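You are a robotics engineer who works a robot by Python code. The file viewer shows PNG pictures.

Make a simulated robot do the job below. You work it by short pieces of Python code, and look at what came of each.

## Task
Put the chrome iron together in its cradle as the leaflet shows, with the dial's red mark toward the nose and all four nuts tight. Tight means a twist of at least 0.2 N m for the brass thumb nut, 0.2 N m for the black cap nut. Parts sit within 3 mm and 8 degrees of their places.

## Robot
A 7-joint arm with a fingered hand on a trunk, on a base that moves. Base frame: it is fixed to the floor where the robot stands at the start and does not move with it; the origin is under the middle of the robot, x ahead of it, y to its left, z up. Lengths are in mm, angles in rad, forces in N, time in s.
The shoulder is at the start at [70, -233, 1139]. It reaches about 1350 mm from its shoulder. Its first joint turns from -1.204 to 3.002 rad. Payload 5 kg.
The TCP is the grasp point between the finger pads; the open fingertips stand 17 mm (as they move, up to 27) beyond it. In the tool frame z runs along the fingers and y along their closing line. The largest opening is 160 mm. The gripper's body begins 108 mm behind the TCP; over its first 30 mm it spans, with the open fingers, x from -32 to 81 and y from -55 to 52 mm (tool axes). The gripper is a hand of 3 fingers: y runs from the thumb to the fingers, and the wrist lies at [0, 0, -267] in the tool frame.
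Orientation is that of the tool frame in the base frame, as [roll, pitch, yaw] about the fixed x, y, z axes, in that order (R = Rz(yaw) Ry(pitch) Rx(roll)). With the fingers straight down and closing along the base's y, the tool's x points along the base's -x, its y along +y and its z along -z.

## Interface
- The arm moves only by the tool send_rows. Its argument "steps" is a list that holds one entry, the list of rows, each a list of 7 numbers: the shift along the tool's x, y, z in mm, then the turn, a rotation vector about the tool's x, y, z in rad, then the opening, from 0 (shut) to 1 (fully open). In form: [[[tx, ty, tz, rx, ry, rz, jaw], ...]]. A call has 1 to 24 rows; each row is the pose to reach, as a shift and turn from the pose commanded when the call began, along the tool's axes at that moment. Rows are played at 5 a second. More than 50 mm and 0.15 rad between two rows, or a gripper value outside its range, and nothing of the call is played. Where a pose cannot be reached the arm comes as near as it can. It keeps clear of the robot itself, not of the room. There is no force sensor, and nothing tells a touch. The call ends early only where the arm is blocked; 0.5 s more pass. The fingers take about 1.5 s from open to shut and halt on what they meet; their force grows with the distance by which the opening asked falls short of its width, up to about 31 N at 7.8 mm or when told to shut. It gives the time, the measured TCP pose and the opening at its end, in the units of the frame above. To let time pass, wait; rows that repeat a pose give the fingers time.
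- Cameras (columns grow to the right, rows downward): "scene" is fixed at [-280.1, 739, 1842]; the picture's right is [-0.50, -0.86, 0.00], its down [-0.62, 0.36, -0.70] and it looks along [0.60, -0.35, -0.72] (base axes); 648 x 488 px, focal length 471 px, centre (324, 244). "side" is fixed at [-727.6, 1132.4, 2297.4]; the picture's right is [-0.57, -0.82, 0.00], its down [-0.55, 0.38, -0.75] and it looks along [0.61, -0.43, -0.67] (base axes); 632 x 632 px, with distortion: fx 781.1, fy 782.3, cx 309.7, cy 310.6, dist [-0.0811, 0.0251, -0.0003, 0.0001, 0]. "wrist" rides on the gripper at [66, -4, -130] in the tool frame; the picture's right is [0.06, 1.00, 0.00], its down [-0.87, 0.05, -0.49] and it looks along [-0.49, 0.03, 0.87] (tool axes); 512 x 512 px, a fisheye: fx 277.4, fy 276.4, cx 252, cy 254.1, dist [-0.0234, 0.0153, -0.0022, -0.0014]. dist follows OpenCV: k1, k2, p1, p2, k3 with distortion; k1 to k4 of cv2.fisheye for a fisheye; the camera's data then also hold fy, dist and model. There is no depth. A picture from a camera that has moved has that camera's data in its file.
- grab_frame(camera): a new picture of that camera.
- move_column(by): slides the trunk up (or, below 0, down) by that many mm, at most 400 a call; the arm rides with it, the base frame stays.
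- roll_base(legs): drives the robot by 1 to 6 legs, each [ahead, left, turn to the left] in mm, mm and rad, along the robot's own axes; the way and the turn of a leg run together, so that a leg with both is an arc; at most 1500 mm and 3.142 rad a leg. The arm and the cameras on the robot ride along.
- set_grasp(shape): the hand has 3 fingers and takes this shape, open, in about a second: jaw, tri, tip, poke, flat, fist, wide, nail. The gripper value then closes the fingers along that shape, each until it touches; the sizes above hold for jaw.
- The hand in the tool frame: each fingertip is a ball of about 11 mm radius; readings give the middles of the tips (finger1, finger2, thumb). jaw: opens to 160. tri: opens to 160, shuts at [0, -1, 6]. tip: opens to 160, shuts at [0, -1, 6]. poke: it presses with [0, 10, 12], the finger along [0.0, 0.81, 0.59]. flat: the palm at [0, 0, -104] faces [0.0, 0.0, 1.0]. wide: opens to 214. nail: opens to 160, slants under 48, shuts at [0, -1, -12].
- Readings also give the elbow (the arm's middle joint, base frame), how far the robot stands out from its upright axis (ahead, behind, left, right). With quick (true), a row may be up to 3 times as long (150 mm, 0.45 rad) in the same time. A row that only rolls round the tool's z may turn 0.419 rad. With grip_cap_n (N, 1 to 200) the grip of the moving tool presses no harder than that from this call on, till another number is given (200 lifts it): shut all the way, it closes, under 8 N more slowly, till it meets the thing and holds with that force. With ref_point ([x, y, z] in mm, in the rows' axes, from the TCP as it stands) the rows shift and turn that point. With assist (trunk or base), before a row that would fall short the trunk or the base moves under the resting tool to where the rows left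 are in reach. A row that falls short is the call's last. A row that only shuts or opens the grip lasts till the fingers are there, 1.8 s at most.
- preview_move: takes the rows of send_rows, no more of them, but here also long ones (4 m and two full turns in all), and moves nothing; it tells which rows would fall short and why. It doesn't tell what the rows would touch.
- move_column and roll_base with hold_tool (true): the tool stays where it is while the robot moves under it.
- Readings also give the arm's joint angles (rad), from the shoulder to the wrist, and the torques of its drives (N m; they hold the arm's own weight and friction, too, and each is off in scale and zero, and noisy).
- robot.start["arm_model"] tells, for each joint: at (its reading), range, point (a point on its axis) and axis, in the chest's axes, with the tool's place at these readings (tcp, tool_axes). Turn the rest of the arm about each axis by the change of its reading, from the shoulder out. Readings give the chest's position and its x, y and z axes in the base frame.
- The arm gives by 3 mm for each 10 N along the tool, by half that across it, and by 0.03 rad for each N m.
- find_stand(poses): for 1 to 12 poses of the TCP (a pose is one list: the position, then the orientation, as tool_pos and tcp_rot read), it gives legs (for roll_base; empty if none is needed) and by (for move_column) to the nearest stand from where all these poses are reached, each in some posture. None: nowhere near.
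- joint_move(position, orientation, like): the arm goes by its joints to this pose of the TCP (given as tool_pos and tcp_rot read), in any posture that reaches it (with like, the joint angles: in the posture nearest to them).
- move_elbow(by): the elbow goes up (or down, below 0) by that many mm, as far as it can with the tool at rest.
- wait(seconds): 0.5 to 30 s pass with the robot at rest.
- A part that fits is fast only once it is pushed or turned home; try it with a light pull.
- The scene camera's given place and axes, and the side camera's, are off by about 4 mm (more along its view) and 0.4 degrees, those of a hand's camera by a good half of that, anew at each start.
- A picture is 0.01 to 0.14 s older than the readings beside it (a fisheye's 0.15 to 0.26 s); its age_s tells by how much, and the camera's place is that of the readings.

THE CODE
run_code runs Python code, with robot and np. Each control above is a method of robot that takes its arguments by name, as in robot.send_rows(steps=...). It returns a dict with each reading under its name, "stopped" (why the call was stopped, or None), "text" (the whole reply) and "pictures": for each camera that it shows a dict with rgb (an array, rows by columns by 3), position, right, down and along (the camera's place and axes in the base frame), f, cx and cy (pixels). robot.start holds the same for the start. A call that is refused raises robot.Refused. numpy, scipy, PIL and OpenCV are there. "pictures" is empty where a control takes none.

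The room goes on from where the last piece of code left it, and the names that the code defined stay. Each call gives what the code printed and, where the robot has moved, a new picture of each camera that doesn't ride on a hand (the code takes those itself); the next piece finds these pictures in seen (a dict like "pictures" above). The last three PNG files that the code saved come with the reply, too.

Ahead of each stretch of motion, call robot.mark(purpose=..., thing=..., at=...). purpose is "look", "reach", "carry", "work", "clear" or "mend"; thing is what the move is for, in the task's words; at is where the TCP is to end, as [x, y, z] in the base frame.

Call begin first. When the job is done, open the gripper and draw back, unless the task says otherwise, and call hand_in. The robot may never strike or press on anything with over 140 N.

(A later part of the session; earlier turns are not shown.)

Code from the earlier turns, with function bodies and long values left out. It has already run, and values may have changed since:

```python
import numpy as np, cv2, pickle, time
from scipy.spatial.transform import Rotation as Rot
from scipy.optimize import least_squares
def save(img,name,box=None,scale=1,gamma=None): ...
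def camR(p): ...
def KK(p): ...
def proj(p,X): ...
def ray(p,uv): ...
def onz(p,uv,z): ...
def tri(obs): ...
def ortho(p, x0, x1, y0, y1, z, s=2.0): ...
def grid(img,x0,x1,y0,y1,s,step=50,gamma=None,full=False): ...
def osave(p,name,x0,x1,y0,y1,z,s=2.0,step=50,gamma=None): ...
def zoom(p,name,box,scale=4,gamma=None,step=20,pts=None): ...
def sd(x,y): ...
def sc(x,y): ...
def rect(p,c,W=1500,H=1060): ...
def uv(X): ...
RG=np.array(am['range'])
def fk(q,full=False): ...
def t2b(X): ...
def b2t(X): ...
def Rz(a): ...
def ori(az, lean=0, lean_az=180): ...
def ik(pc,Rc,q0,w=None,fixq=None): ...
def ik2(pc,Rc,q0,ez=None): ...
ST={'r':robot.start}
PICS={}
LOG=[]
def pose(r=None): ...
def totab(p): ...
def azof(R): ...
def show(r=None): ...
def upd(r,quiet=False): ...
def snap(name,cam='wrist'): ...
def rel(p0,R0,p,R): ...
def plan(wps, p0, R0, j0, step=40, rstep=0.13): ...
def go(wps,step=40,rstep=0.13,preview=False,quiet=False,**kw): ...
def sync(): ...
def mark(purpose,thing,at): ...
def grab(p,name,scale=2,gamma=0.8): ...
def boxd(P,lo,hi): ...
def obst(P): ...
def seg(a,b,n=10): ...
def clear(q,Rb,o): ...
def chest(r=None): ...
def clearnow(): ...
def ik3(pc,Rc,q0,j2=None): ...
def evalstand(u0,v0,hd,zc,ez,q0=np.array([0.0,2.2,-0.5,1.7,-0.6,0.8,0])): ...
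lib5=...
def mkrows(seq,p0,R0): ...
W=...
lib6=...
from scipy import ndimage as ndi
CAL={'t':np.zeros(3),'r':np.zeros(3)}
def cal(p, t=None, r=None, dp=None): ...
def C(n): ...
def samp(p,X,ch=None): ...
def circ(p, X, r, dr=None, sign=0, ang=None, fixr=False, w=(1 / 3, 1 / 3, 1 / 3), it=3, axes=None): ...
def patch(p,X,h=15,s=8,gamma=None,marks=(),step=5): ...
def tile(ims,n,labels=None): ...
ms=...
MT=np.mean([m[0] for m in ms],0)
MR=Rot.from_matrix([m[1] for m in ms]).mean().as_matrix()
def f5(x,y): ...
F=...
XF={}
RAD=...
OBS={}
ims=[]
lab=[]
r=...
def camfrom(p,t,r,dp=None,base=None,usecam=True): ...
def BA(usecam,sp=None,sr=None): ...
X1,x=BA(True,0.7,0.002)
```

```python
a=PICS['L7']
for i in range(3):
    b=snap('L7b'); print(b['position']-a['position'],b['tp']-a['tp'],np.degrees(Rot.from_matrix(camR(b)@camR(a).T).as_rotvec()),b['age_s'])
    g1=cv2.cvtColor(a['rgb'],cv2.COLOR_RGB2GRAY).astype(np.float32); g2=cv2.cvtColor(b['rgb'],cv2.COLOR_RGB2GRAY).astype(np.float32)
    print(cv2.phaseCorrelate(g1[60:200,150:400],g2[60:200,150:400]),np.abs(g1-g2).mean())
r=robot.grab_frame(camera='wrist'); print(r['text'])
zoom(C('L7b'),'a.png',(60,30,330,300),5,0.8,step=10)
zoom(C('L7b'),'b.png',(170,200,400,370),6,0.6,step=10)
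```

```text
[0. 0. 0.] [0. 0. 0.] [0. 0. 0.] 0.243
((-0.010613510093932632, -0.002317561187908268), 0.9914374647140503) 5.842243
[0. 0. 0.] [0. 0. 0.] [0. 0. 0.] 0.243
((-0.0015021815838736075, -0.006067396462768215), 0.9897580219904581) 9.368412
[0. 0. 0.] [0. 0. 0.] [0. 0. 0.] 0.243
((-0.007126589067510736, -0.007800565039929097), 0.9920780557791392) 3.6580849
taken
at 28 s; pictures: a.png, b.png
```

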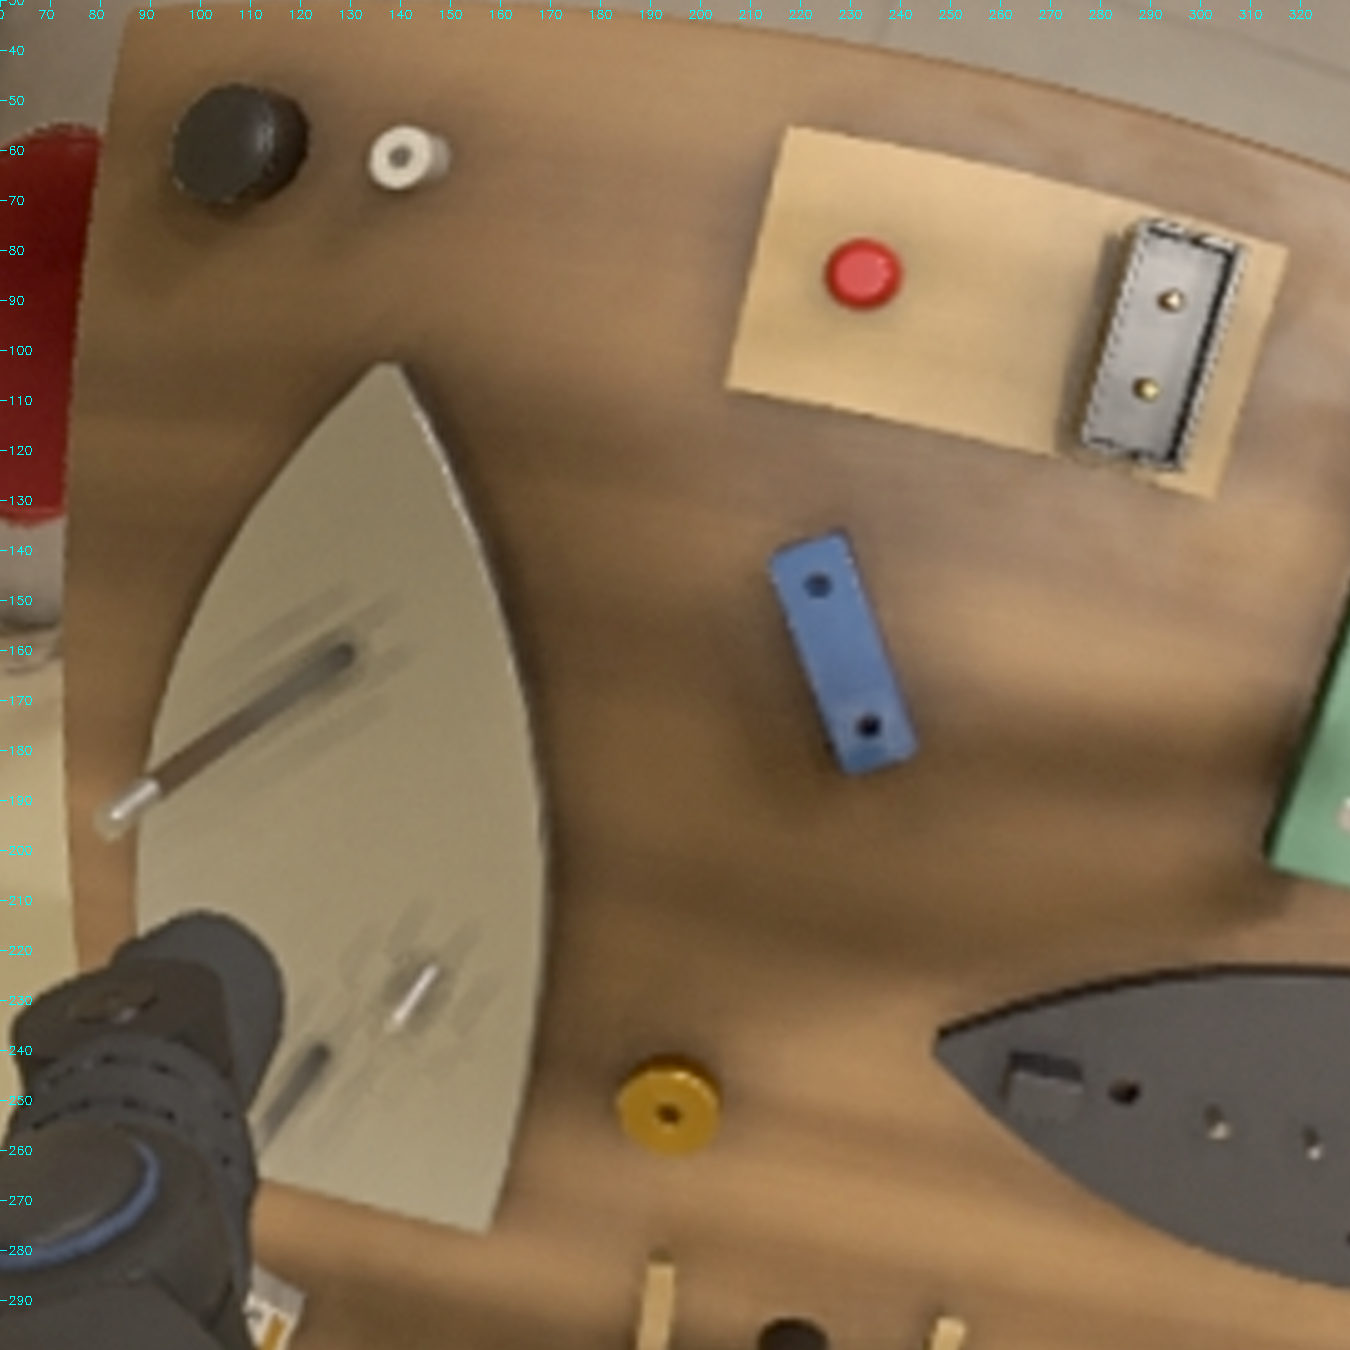

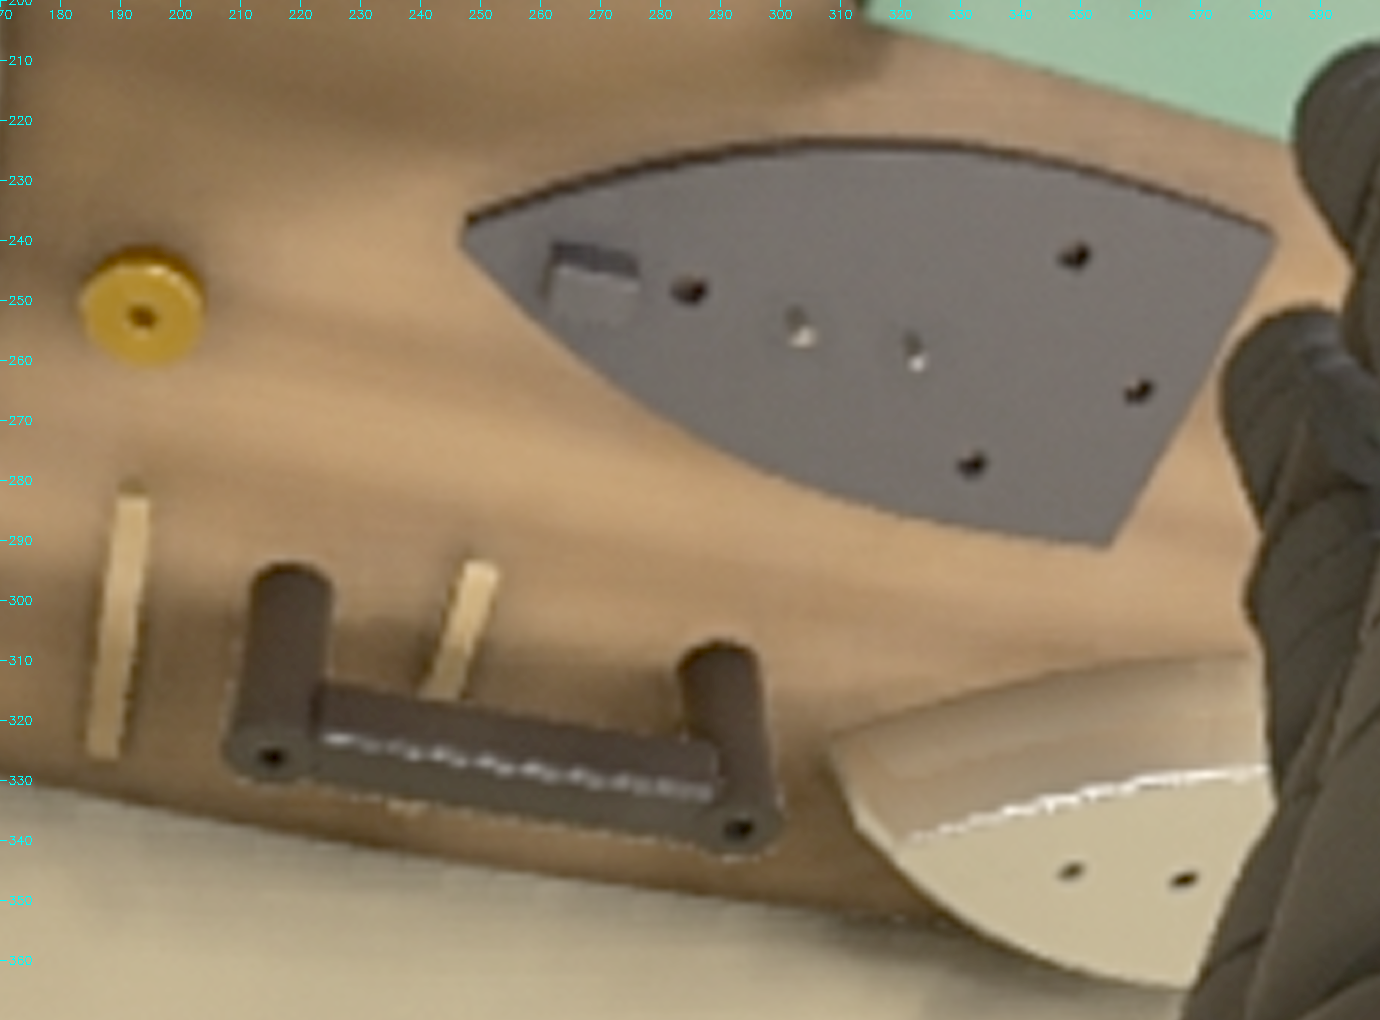

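```python
lib7=r'''
def jac(q):
    p,R,ps,ax=fk(q,True); return p,R,np.r_[np.cross(ax,p-ps).T/1000,ax.T]
def simq(seq,q=None,verbose=False):
    r=ST['r']; Rb,o=chest(); q0=np.array(r['joint angles']); p,R=fk(q0); o=o+pose()[0]-(Rb@p+o)
    q=q0.copy() if q is None else np.array(q); out=[]
    for P_,R_,j in seq:
        pc=Rb.T@(P_-o); Rc=Rb.T@R_
        for it in range(12):
            p,R,J=jac(q); e=np.r_[(pc-p)/1000,Rot.from_matrix(Rc@R.T).as_rotvec()]*(0.35 if it<6 else 1)
            w=np.ones(7)
            for k in range(3):
                dq=w*(J.T@np.linalg.solve((J*w)@J.T+1e-6*np.eye(6),e))
                bad=((q+dq>RG[:,1]-.022)&(dq>0))|((q+dq<RG[:,0]+.022)&(dq<0))
                if not (bad&(w>0.5)).any(): break
                w[bad]=1e-6
            q=np.clip(q+dq,RG[:,0]+.02,RG[:,1]-.02)
        p,R,J=jac(q); c,ps=clear(q,Rb,o); out.append((q.copy(),c,ps,np.linalg.norm(p-pc)))
    return out
def check(wps,step=40,rstep=0.13,pv=True):
    seq=plan(wps,ST['cp'],ST['cR'],ST['jaw'],step,rstep); out=simq(seq)
    cm={k:int(min(o[1][k] for o in out)) for k in out[0][1]}
    print('sim: end q',out[-1][0],'elb',out[-1][2][3].round(),'min clear',cm,'err %.1f'%max(o[3] for o in out))
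    if pv:
        r=go(wps,step,rstep,preview=True); return 'every row' in r['text']
def snap(name,cam='wrist',n=4,wait=0.3):
    if wait: time.sleep(wait)
    ims=[]
    for i in range(n):
        p=totab(robot.grab_frame(camera=cam)['pictures'][cam]); ims.append(p['rgb'].astype(np.float32))
    p['rgb']=np.clip(np.mean(ims,0)+.5,0,255).astype(np.uint8)
    rr=ST['r']
    if cam=='wrist':
        p['tp'],p['tR']=pose(rr); p['tips']=rr.get('fingertips'); p['q']=rr.get('joint angles'); p['cp']=ST['cp'].copy(); p['cR']=ST['cR'].copy()
    PICS[name]=p; pickle.dump(p,open('pic_%s.pkl'%name,'wb')); return p
'''
exec(lib7); open('lib7.py','w').write(lib7)
seq=plan([([480,20,960],ori(190,4),1.0)],PICS['L6']['tp'],PICS['L6']['tR'],1); print(simq(seq,PICS['L6']['q'])[-1][0],ST['r']['joint angles'])
W=[([505,-85,945],ori(182,1),0.9),([545,-117,925],ori(178.1),0.85)]
check(W)
```

```text
[ 0.57  2.4  -0.48  2.15 -1.33  0.63  0.99] [0.586, 2.398, -0.483, 2.152, -1.342, 0.627, 0.984]
sim: end q [ 0.62  2.39 -0.76  1.91 -1.37  0.61  0.83] elb [ 158. -319. 1318.] min clear {'wrist': 46, 'j5': 91, 'fore': 87, 'hand': 32, 'rack': 263} err 0.0
5 rows: every row is in reach
at 28 s; pictures: scene, side
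```

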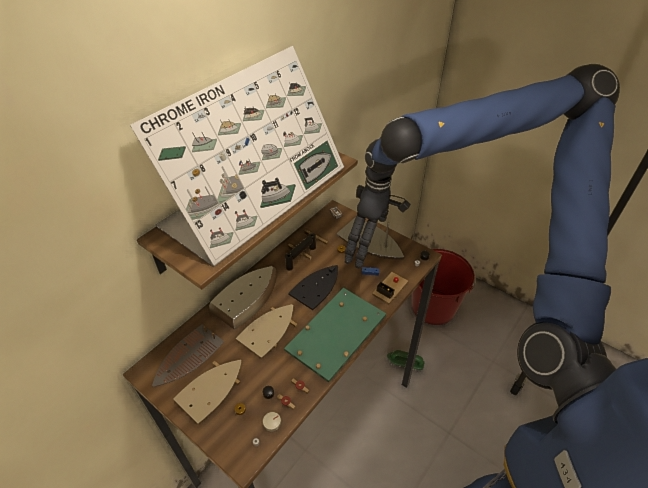

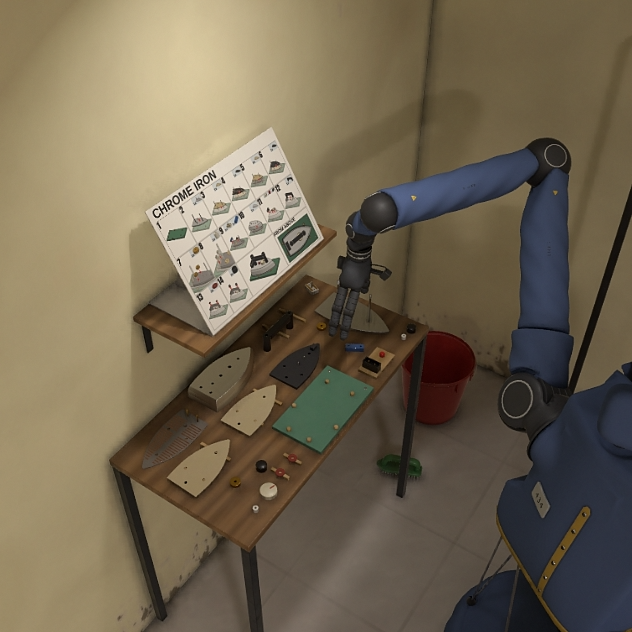

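```python
go(W); clearnow(); print(ST['r']['fingertips'])
p=snap('A1'); grab(p,'a.png')
CAL['t']=np.array([1.4,-0.2,0.3]); CAL['r']=np.radians([-0.11,0.11,0.24])
osave(C('A1'),'b.png',400,760,-220,20,795,3.5,20,0.8)
```

```text
t 29.7 p [ 544.37 -115.79  924.7 ] az 177.97 z [-0.0, -0.001, -1.0] open 133.8 stop None
   q [0.576, 2.424, -0.785, 1.923, -1.293, 0.627, 0.848] elb [ 144. -298. 1345.] chest z 988.9 tq [-3.57, 35.48, 14.88, -11.42, 0.05, -0.12, 0.17]
   meas-cmd [-0.63  1.21 -0.3 ] [-0.03  0.   -0.13]
   clearance {'wrist': 45, 'j5': 90, 'fore': 86, 'hand': 39, 'rack': 287} wrist [ 543. -115. 1191.] j5 [ 503.  -77. 1267.]
[[14.9, 77.5, 6.4], [-14.5, 77.5, 6.6], [-0.5, -79.4, 4.9]]
at 30 s; pictures: scene, side, a.png, b.png
```

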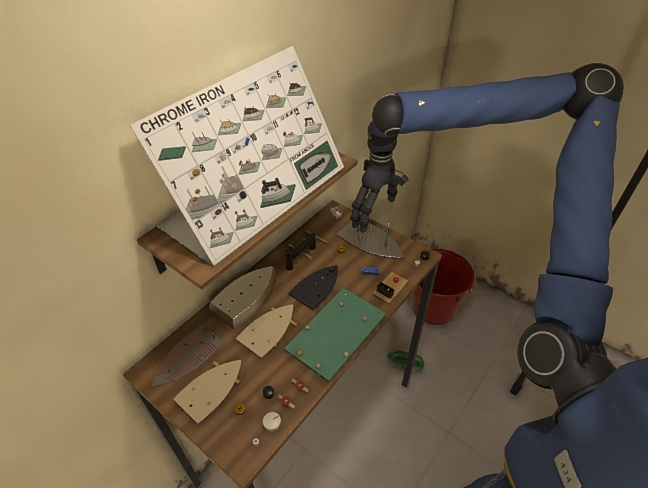

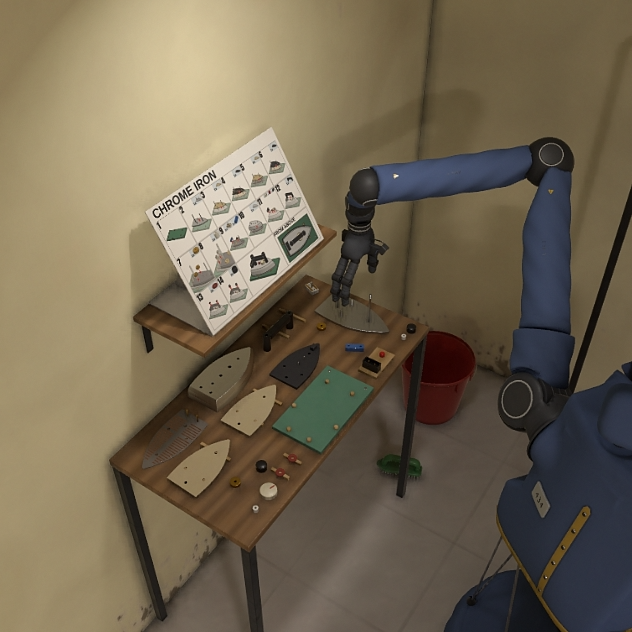

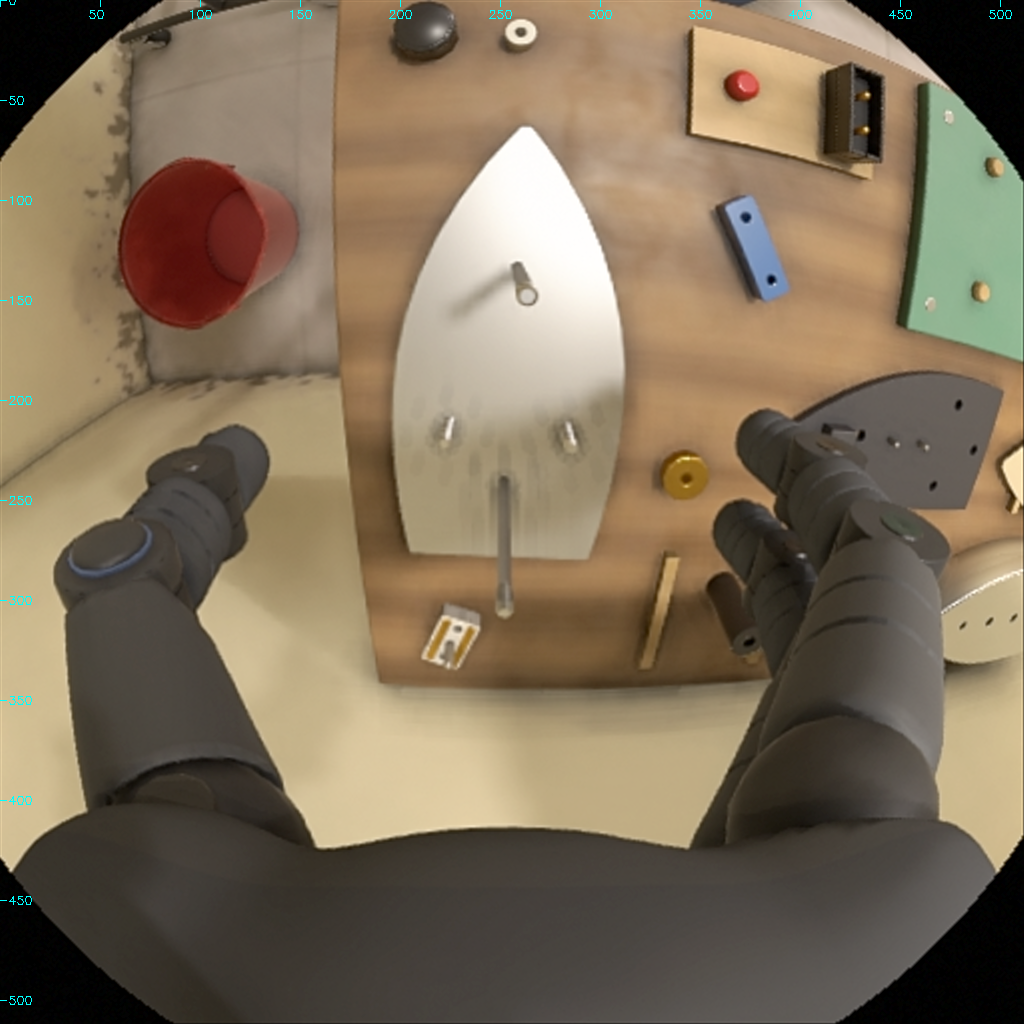

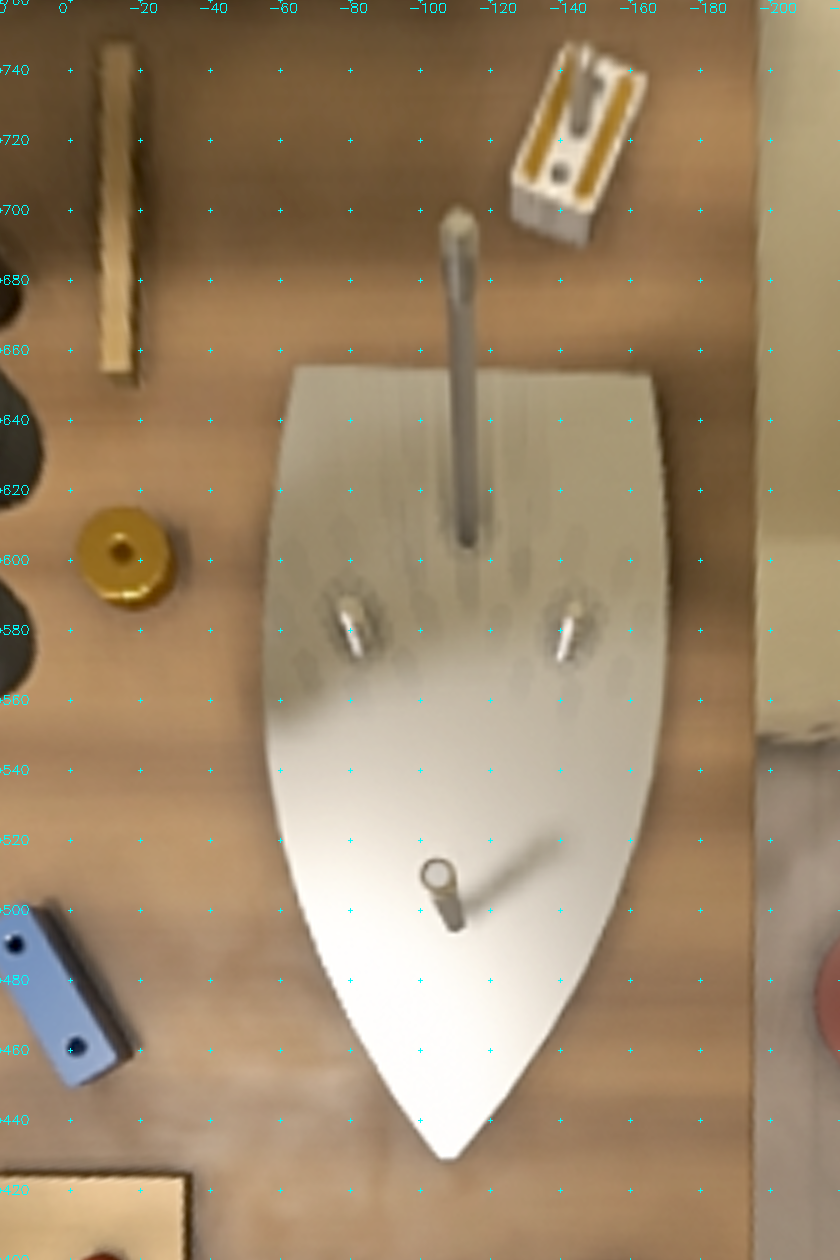

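```python
A1o={'scrN':(474.5,58.5),'scrF':(465.5,152),'pegNN':(497.5,84),'pegNF':(491,146),'ppF':(430.5,218),'ppN':(479.5,202.5),'ppR':(487,225),'ppB':(466.5,243),
'blu1':(373,108.5),'blu2':(386,140),'nut2':(343,239),'sp2':(260.5,16),'cv1':(481.5,313),'cv2':(495,311),'hd1':(374,321.3),'stFt':(263.5,147.5),'stRt':(252.3,304.5),'nose':(263.3,63)}
p=C('A1'); ims=[]
for k,q in A1o.items():
    OBS[k,'A1']=np.array(q,float)
    if k in RAD and k[:3]!='peg':
        X=onz(p,q,X1[k][2])[0]; X2,r,e=circ(p,X,RAD[k],sign=0 if k[:3]=='scr' else 1)
        ims.append(patch(p,X,8,7,0.7,[(X2,r)]))
        if np.linalg.norm(X2-X)<1.6: OBS[k,'A1']=proj(p,X2)[0]
save(tile(ims,7),'a.png')
def BA(usecam,sp,sr,loose=(),skip=(),lp=(20,0.03)):
    names=sorted({n for _,n in OBS if n not in skip}); keys=[k for k in XF if sum((k,n) in OBS for n in names)>1]
    sig=np.array([np.r_[[lp[0]]*2,1,0.002,0.002,lp[1]] if n in loose else np.r_[[sp]*3,[sr]*3] for n in names])
    idx={n:[i for i,k in enumerate(keys) if (k,n) in OBS] for n in names}
    ob={n:np.array([OBS[keys[i],n] for i in idx[n]]) for n in names}
    def f(x,full=False):
        t,r=x[:3],x[3:6]; dps=x[6:6+6*len(names)].reshape(-1,6); X=x[6+6*len(names):].reshape(-1,3)
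        res=[((proj(camfrom(PICS[n],t,r,dps[i],None,usecam),X[idx[n]])-ob[n])/0.35).ravel() for i,n in enumerate(names)]
        if full: return res
        return np.r_[np.concatenate(res),t/2.5,r/0.005,(dps/sig).ravel()]
    x0=np.r_[np.zeros(6+6*len(names)),np.array([XF[k] for k in keys]).ravel()]
    s_=least_squares(f,x0,loss='soft_l1',x_scale='jac'); x=s_.x
    print('cost %.1f'%s_.cost,'t',x[:3],'r',np.degrees(x[3:6]))
    d=x[6:6+6*len(names)].reshape(-1,6).copy(); d[:,3:]*=57.3
    for n,dd,r_ in zip(names,d,f(x,True)): print('  ',n,dd,'rms %.2f'%(np.sqrt((r_**2).mean())*.35))
    return dict(zip(keys,x[6+6*len(names):].reshape(-1,3))),x,names
X1,x,nm=BA(True,0.7,0.002,loose=('L2','L3','L4'))
print({k:v.round(1).tolist() for k,v in X1.items()})
X2,x2,nm=BA(False,0.7,0.002,loose=('L2','L3','L4'))
for r in LOG: print(r['robot x, y, heading'],r['chest position'],r['chest axes'][0])
```

```text
cost 64.1 t [-1.02  0.81 -1.29] r [-0.13  0.11  0.17]
   A1 [ 0.5  -0.56 -0.66 -0.2   0.03 -0.04] rms 0.23
   L2 [ 0.68 -3.02  0.23  0.04 -0.01 -0.11] rms 0.24
   L3 [ 2.1  -5.78 -0.42 -0.04  0.02 -0.96] rms 0.27
   L4 [ 1.59 -8.34 -0.37  0.04  0.   -0.73] rms 0.25
   L5 [-0.11 -0.22 -0.12 -0.02  0.04 -0.  ] rms 0.17
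   L6 [ 0.16  0.02  0.21 -0.06 -0.09 -0.01] rms 0.31
   L7 [-0.61  1.65  1.76  0.25 -0.02  0.06] rms 0.24
{'scrN': [374.9, 113.7, 809.2], 'scrF': [484.7, 113.2, 809.4], 'pegNN': [391.9, 151.4, 813.5], 'pegNF': [468.4, 151.7, 813.4], 'pegSN': [367.8, 267.1, 813.4], 'pegSF': [493.2, 267.0, 813.8], 'pegRN': [401.3, 336.8, 813.7], 'pegRF': [460.8, 337.2, 813.0], 'ppF': [567.7, 85.6, 806.0], 'ppN': [540.4, 162.0, 805.2], 'ppR': [569.2, 191.8, 805.2], 'ppB': [596.8, 161.3, 805.9], 'mAF': [575.8, 280.2, 805.8], 'mAR': [575.4, 386.4, 805.6], 'mBF': [565.9, 489.8, 805.7], 'mBR': [570.4, 594.4, 806.6], 'blu1': [464.0, -9.4, 811.4], 'blu2': [491.3, 7.0, 811.3], 'nut2': [597.6, -21.1, 810.0], 'nut1': [475.7, 529.6, 808.0], 'sp2': [387.4, -112.6, 809.6], 'sp1': [394.3, 560.9, 808.5], 'cv1': [695.6, 229.9, 835.1], 'cv2': [695.4, 266.0, 835.4], 'cv3': [696.0, 303.0, 835.3], 'cv4': [695.4, 336.4, 835.5], 'hd1': [677.2, 23.0, 849.0], 'hd2': [678.5, 130.8, 848.4], 'stFb': [498.0, -110.1, 804.1], 'stFt': [497.8, -110.6, 907.6], 'stRb': [603.9, -114.2, 805.5], 'stRt': [603.5, -113.6, 906.9], 'ssL': [573.7, -84.8, 831.9], 'nose': [432.4, -109.0, 804.0], 'tabNR': [350.5, -195.3, 794.1], 'tabNL': [352.8, 642.5, 796.4], 'c1': [359.0, 99.4, 808.6], 'c2': [501.5, 100.1, 809.8], 'c3': [359.1, 348.6, 808.6], 'c4': [500.7, 349.6, 808.0]}
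cost 66.8 t [-2.25  0.87 -0.92] r [-0.19  0.15  0.13]
   A1 [ 0.49 -0.85  0.   -0.21  0.    0.02] rms 0.23
   L2 [-0.31 -4.57  0.08  0.01  0.01 -0.16] rms 0.23
   L3 [ 4.28 -7.3  -0.5  -0.04  0.03 -0.98] rms 0.27
   L4 [ 1.86 -8.32 -0.32  0.01 -0.03 -0.69] rms 0.25
   L5 [-0.11 -0.24  0.11  0.    0.03 -0.07] rms 0.18
   L6 [ 0.39  0.14 -0.56 -0.01 -0.06 -0.02] rms 0.31
   L7 [-1.58  1.75  1.85  0.31  0.02  0.11] rms 0.24
[-0.5, 1.3, -0.0] [3.6, -5.1, 1138.3] [1.0, -0.0001, -0.0032]
[-88.6, 230.4, 0.003] [-87.1, 227.9, 1138.4] [1.0, -0.0004, -0.0032]
[-88.4, 230.0, 0.003] [-86.0, 227.6, 1138.5] [1.0, -0.0007, -0.0038]
[-88.4, 230.0, 0.003] [-87.4, 227.2, 1138.9] [1.0, -0.0005, -0.0022]
[-317.6, 65.5, 1.299] [-315.4, 63.8, 1137.7] [0.267, 0.9637, -0.0029]
[-317.6, 65.4, 1.298] [-314.7, 63.2, 1138.1] [0.2682, 0.9634, -0.0016]
[-317.6, 65.4, 1.298] [-314.3, 62.6, 1139.7] [0.2681, 0.9634, -0.001]
[-317.6, 65.4, 1.299] [-315.9, 62.3, 988.0] [0.2681, 0.9634, -0.001]
[-317.6, 65.5, 1.299] [-316.0, 61.7, 989.3] [0.2679, 0.9635, -0.0004]
[-317.6, 65.4, 1.299] [-314.7, 61.3, 988.9] [0.2681, 0.9634, -0.0003]
at 30 s; pictures: a.png
```

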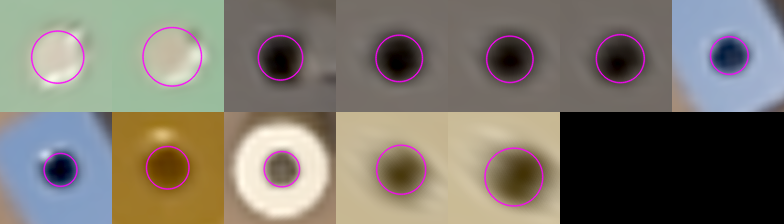

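```python
def pshift(a,b):
    g1=cv2.cvtColor(a['rgb'],cv2.COLOR_RGB2GRAY).astype(np.float32); g2=cv2.cvtColor(b['rgb'],cv2.COLOR_RGB2GRAY).astype(np.float32)
    g2*=g1.mean()/g2.mean()
    pp=np.float32([A1o[k] for k in('sp2','blu1','nut2','stFt','stRt','nose','scrF','ppR')]).reshape(-1,1,2)
    q,st,_=cv2.calcOpticalFlowPyrLK(g1.astype(np.uint8),np.clip(g2,0,255).astype(np.uint8),pp,None,winSize=(15,15))
    return (q-pp).reshape(-1,2)
a=PICS['A1']; print(a['age_s'])
upd(robot.wait(seconds=0.5))
b=snap('A1b',wait=0); print(b['position']-a['position'],b['tp']-a['tp'],np.degrees(Rot.from_matrix(camR(b)@camR(a).T).as_rotvec()),b['age_s']); print(pshift(a,b).T)
print(b['tR'].T@(b['position']-b['tp']),a['tR'].T@(a['position']-a['tp']))
```

```text
0.261
t 30.2 p [ 544.5  -115.74  924.6 ] az 177.97 z [-0.0, -0.001, -1.0] open 133.9 stop None
   q [0.576, 2.424, -0.785, 1.923, -1.293, 0.627, 0.848] elb [ 144. -298. 1345.] chest z 988.9 tq [-2.67, 35.58, 14.41, -10.4, -0.01, 0.02, 0.08]
[ 0.04  0.09 -0.1 ] [ 0.13  0.06 -0.1 ] [ 0.   -0.    0.01] 0.238
[[-0.37 -0.05 -0.18 -0.81 -0.55 -0.47  0.07  0.22]
 [-0.84 -0.76 -0.4  -1.09 -0.67 -0.83 -0.29 -0.22]]
[  67.09   -3.64 -130.1 ] [  67.     -3.68 -130.1 ]
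at 30 s; pictures: scene, side
```

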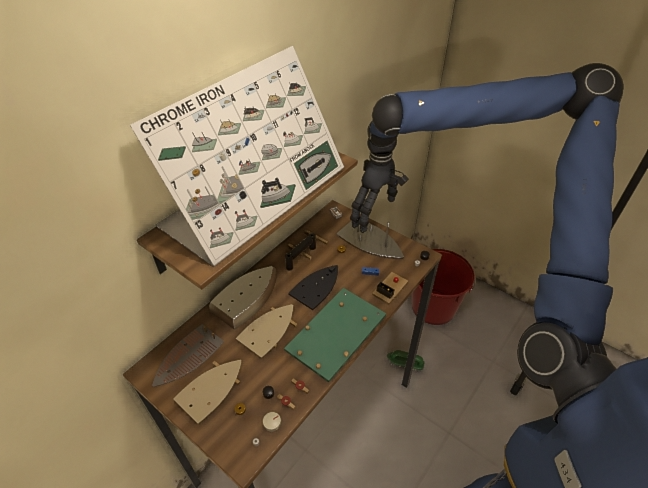

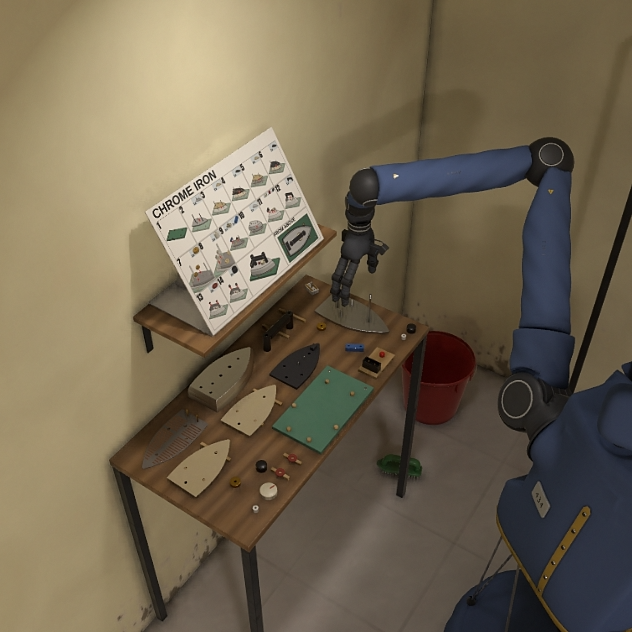

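```python
def look(name,n=4):
    upd(robot.wait(seconds=0.5),True); return snap(name,wait=0,n=n)
CAL['t']=np.array([-0.5,0.5,-0.7]); CAL['r']=np.radians([-0.12,0.11,0.19])
p=C('A1b')
for k,z in(('stFt',907),('stRt',907),('nose',805)): print(k,onz(p,np.array(A1o[k])+[-0.5,-0.8],z))
W=[([556,-112.5,850],ori(178.5),0.85)]
if check(W):
    go(W,step=30); p=look('A2'); grab(p,'a.png'); osave(C('A2'),'b.png',400,760,-220,20,805,3.5,20,0.8)
```

```text
stFt [[ 497.14 -109.83  907.  ]]
stRt [[ 601.66 -113.17  907.  ]]
nose [[ 431.77 -107.82  805.  ]]
sim: end q [ 0.6   2.34 -0.87  1.95 -1.23  0.52  0.89] elb [ 182. -319. 1302.] min clear {'wrist': 25, 'j5': 26, 'fore': 22, 'hand': 35, 'rack': 288} err 0.0
2 rows: every row is in reach
t 31.3 p [ 554.65 -111.41  850.3 ] az 178.43 z [0.0, 0.001, -1.0] open 133.9 stop None
   q [0.611, 2.34, -0.869, 1.957, -1.229, 0.517, 0.897] elb [ 175. -317. 1305.] chest z 988.9 tq [-2.76, 34.55, 14.35, -9.32, 0.08, 0.02, 0.17]
   meas-cmd [-1.35  1.09  0.3 ] [ 0.03 -0.   -0.07]
at 32 s; pictures: scene, side, a.png, b.png
```

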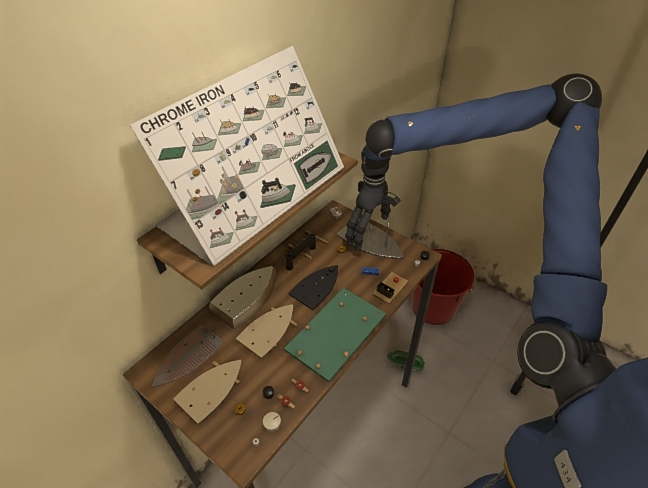

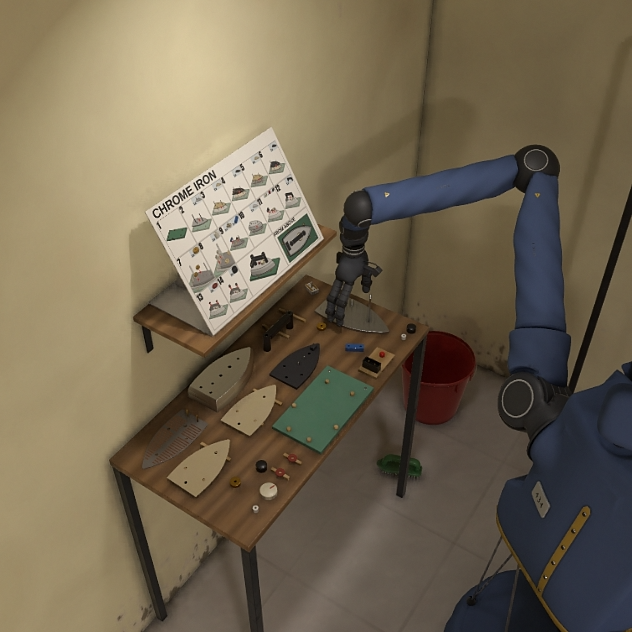

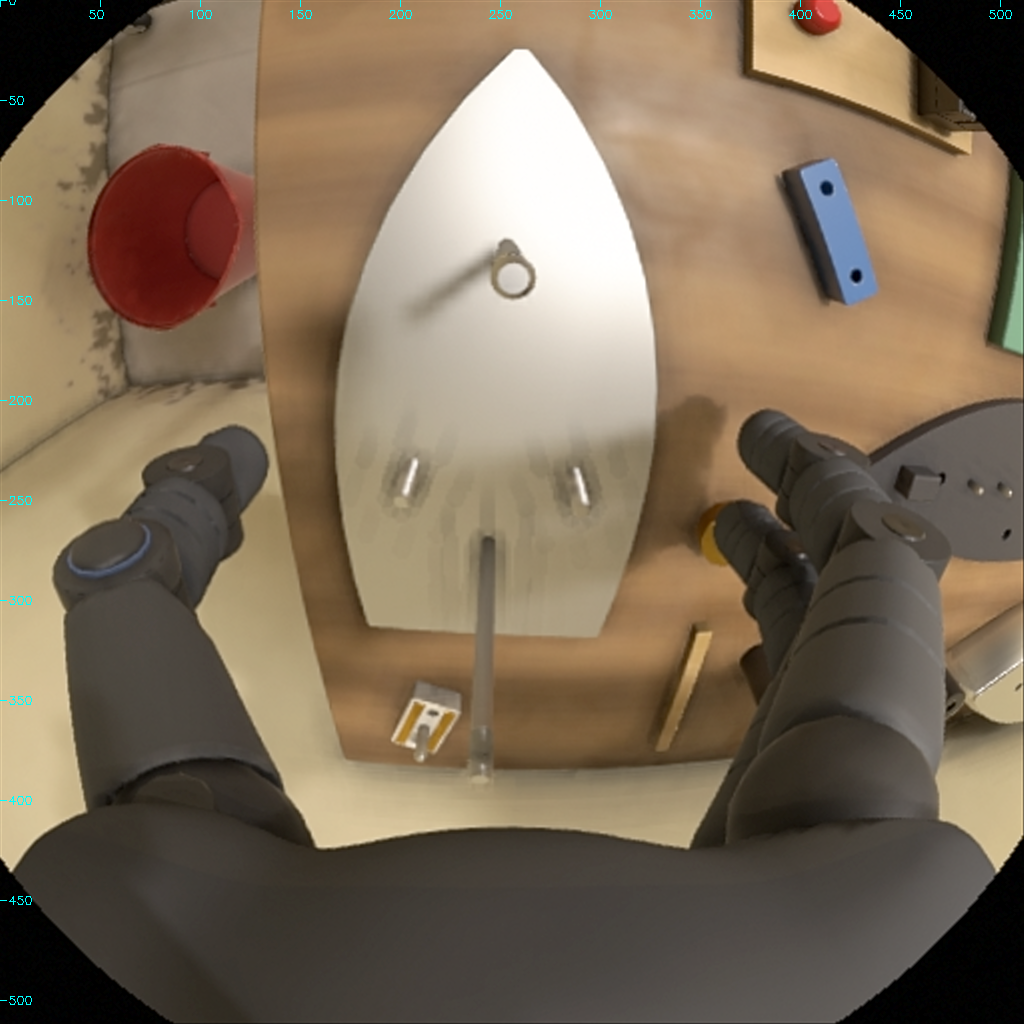

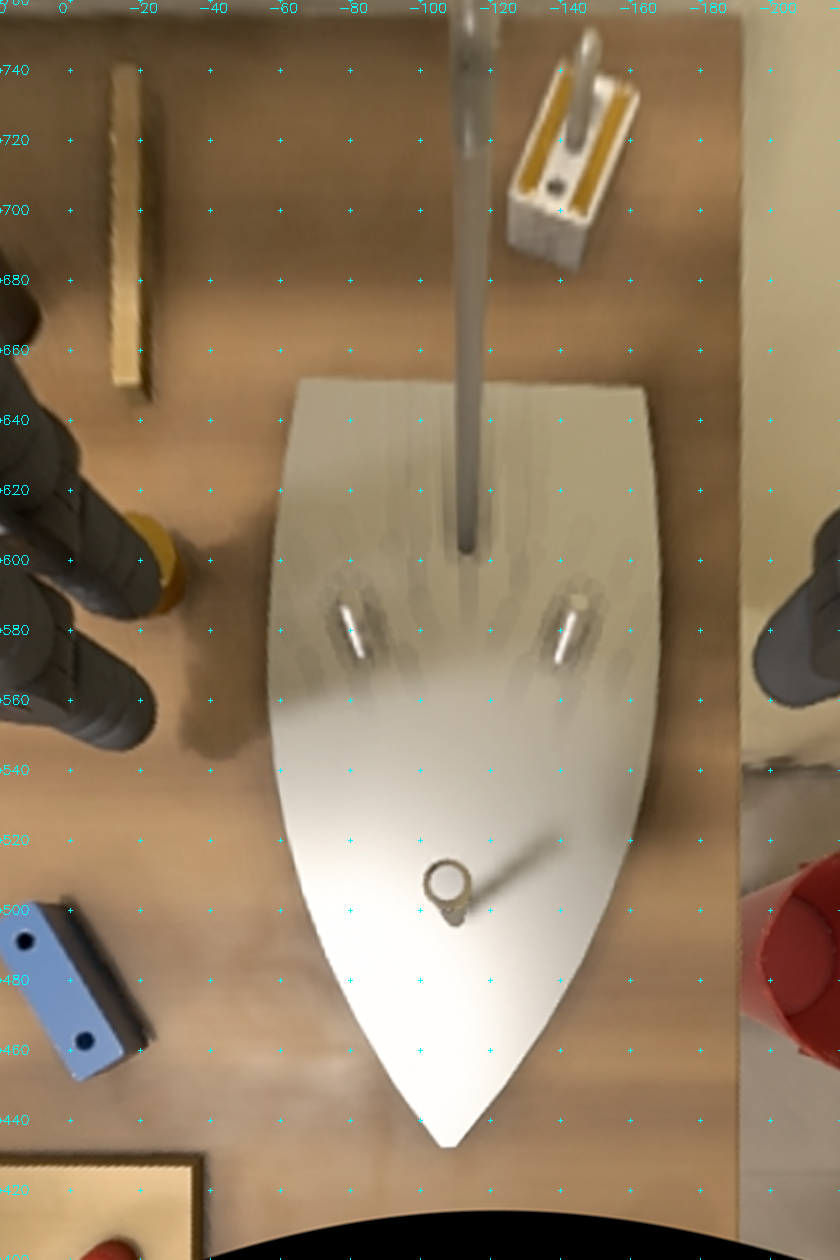

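```python
def track(a,b,X,h=6,s=6):
    # refine: match level patches about X in two pictures, return pixel pair
    g=lambda p,hh:cv2.cvtColor(ortho(p,X[0]-hh,X[0]+hh,X[1]-hh,X[1]+hh,X[2],s),cv2.COLOR_RGB2GRAY).astype(np.float32)
    m=cv2.matchTemplate(g(b,h+4),g(a,h),cv2.TM_CCOEFF_NORMED); i,j=np.unravel_index(m.argmax(),m.shape)
    i=min(max(i,1),m.shape[0]-2); j=min(max(j,1),m.shape[1]-2)
    di=.5*(m[i-1,j]-m[i+1,j])/(m[i-1,j]-2*m[i,j]+m[i+1,j]); dj=.5*(m[i,j-1]-m[i,j+1])/(m[i,j-1]-2*m[i,j]+m[i,j+1])
    Y=np.array(X,float)+[4-(i+di)/s,4-(j+dj)/s,0]
    return proj(a,X)[0],proj(b,Y)[0],m.max()
a,b=C('A1b'),C('A2')
for nm,X in dict(nose=(432,-108,805),rl=(652,-65.5,805),rr=(649,-164,805),b1=(463,-9,811),b2=(491,7,811),brd=(429,-36,806),stick=(651,-16,805)).items():
    qa,qb,m=track(a,b,X); print(nm,tri([(a,qa),(b,qb)]),'%.2f'%m)
print(circ(a,onz(a,(263,146.7),907)[0],2.9),circ(b,onz(b,(256.5,138),907)[0],2.9))
for r in LOG[-4:]: print(r['tool_pos'],r['fingertips'])
```

```text
nose (array([ 431.58, -107.92,  802.76]), [[0.01, -0.0], [-0.01, 0.0]]) 0.99
rl (array([649.39, -66.28, 808.76]), [[-0.02, 0.0], [0.02, -0.0]]) 0.98
rr (array([ 647.73, -163.29,  807.12]), [[0.28, 0.14], [-0.36, -0.18]]) 0.99
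b1 (array([463.16,  -8.72, 810.63]), [[0.1, 0.21], [-0.14, -0.3]]) 0.99
b2 (array([491.17,   6.71, 811.69]), [[0.03, 0.22], [-0.04, -0.3]]) 0.98
brd (array([428.5 , -34.88, 803.01]), [[0.15, 0.13], [-0.21, -0.18]]) 0.91
stick (array([649.69, -16.7 , 806.85]), [[0.04, -0.02], [-0.05, 0.02]]) 0.99
(array([ 497.19, -109.99,  907.  ]), np.float64(2.9701537349410163), 0.04820509934247652) (array([ 498.09, -109.59,  907.  ]), np.float64(2.5198448572384486), 0.1325305519639688)
[549.4, 88.9, 924.7] [[14.9, 77.5, 6.4], [-14.5, 77.5, 6.6], [-0.5, -79.4, 4.9]]
[549.5, 89.0, 924.6] [[14.9, 77.5, 6.4], [-14.5, 77.5, 6.6], [-0.5, -79.4, 4.9]]
[557.4, 96.7, 850.3] [[14.9, 77.5, 6.4], [-14.5, 77.5, 6.6], [-0.5, -79.4, 4.9]]
[558.8, 98.5, 849.2] [[14.9, 77.5, 6.4], [-14.5, 77.5, 6.6], [-0.5, -79.4, 4.9]]
at 32 s; pictures: none, as the robot has not moved
```

```python
def camtool(p):
    R=camR(p)@MR.T; return np.array(p['position'])-R@MT,R
for n in('A1','A1b','A2'):
    p=PICS[n]; t,R=camtool(p); print(n,t-p['cp'],p['tp']-p['cp'],np.degrees(Rot.from_matrix(R@p['cR'].T).as_rotvec()),np.degrees(Rot.from_matrix(p['tR']@p['cR'].T).as_rotvec()))
go([([556,-112.5,826],None,0.8,15),([556,-112.5,816.5],None,0.8,5)])
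p=look('A3',2); t,R=camtool(p); print(t-p['cp'],p['tp']-p['cp'],ST['r']['fingertips'],ST['r']['joint torques']); grab(p,'a.png')
```

```text
A1 [-1.3   1.14  0.61] [-0.63  1.21 -0.3 ] [-0.04 -0.05 -0.06] [-0.03  0.   -0.13]
A1b [-1.26  1.25  0.51] [-0.5   1.26 -0.4 ] [-0.04 -0.05 -0.05] [-0.03  0.   -0.13]
A2 [ 0.05  1.92 -1.31] [ 0.6   2.26 -0.8 ] [-0.12 -0.12  0.01] [-0.04 -0.06 -0.01]
t 33.0 p [ 557.15 -111.31  817.1 ] az 178.66 z [0.005, 0.003, -1.0] open 124.4 stop None
   q [0.63, 2.311, -0.918, 1.97, -1.197, 0.468, 0.915] elb [ 186. -321. 1291.] chest z 989.0 tq [-2.72, 34.43, 14.1, -7.34, 0.34, 0.18, 0.11]
   meas-cmd [1.15 1.19 0.6 ] [ 0.2  -0.29  0.16]
[0.24 0.97 0.7 ] [0.91 0.85 0.4 ] [[14.7, 75.1, 6.4], [-14.6, 75.3, 6.2], [0.8, -76.5, 5.0]] [-3.26, 33.58, 14.64, -7.52, 0.03, 0.08, 0.07]
at 33 s; pictures: scene, side, a.png
```

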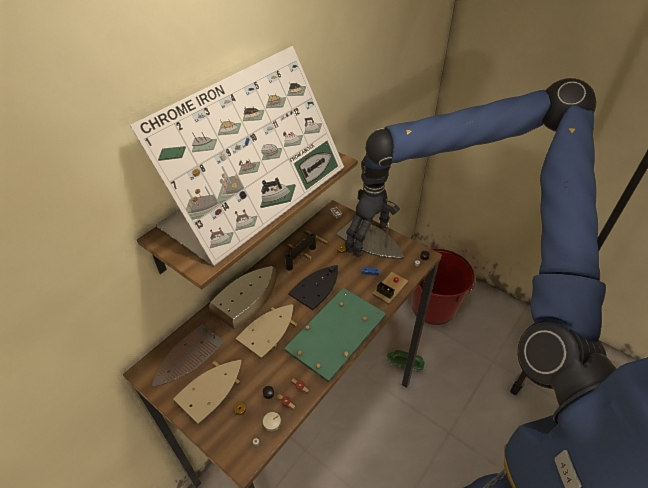

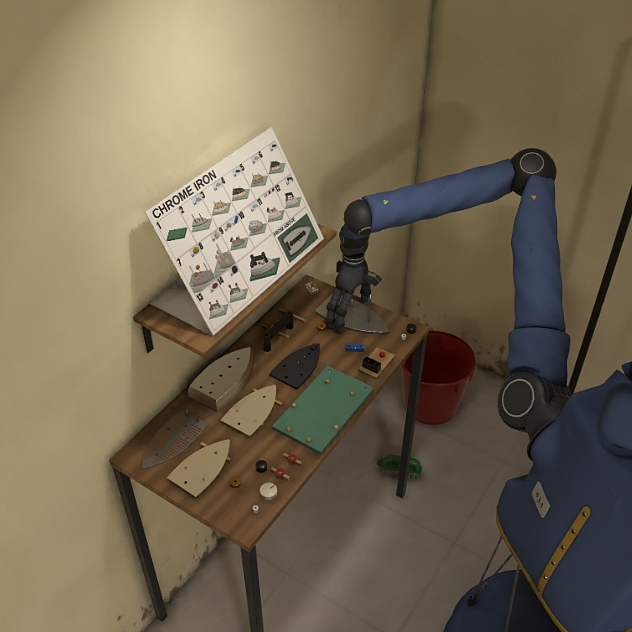

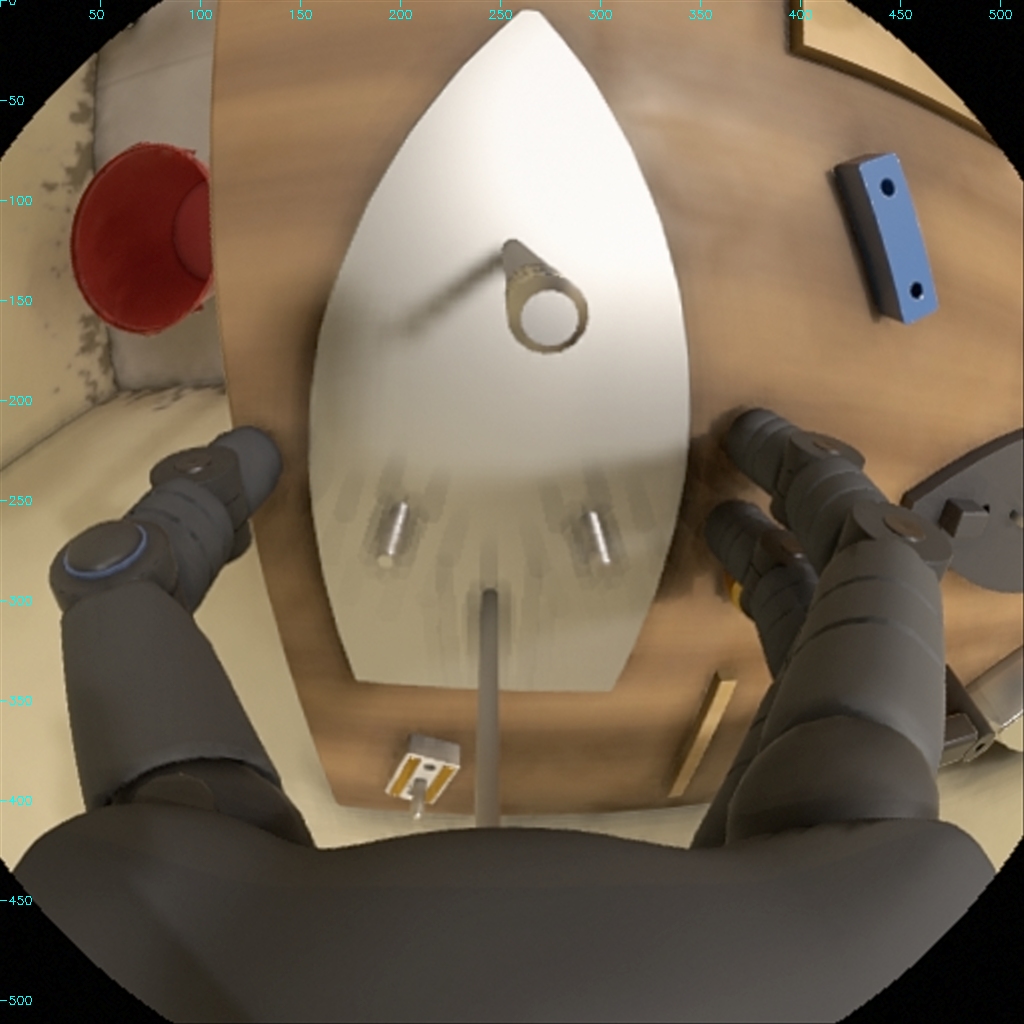

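```python
go([(None,None,0.0)]); print(ST['r']['fingertips'])
p=snap('A4',n=2,wait=0)
mark('carry','soleplate',[430.6,235,826])
go([(ST['cp']+[0,0,12],None,0.0,4),(ST['cp']+[0,0,30],None,0.0,10)]); print(ST['r']['fingertips'])
p=look('A5',2); grab(p,'a.png'); print(ST['r']['joint torques'])
```

```text
t 34.2 p [ 556.92 -110.8   817.1 ] az 178.66 z [0.005, 0.003, -1.0] open 117.9 stop None
   q [0.63, 2.311, -0.918, 1.97, -1.197, 0.468, 0.915] elb [ 186. -322. 1291.] chest z 988.9 tq [-2.77, 34.51, 12.85, -7.82, -0.29, -0.29, 0.1]
   meas-cmd [0.92 1.7  0.6 ] [ 0.2  -0.29  0.16]
[[14.3, 69.4, 5.9], [-15.0, 70.0, 6.1], [0.1, -70.2, 3.7]]
t 36.4 p [ 554.2  -111.46  847.3 ] az 178.54 z [0.003, -0.002, -1.0] open 89.8 stop None
   q [0.611, 2.339, -0.873, 1.958, -1.229, 0.51, 0.897] elb [ 177. -312. 1307.] chest z 988.9 tq [-2.32, 36.51, 14.82, -9.01, -0.05, 0.02, 0.19]
   meas-cmd [-1.8   1.04  0.8 ] [-0.1  -0.17  0.04]
[[15.6, 51.3, 6.1], [-15.1, 55.7, 7.5], [0.3, -56.4, 5.6]]
[-2.04, 36.12, 15.65, -8.58, -0.06, -0.04, 0.14]
at 38 s; pictures: scene, side, a.png
```

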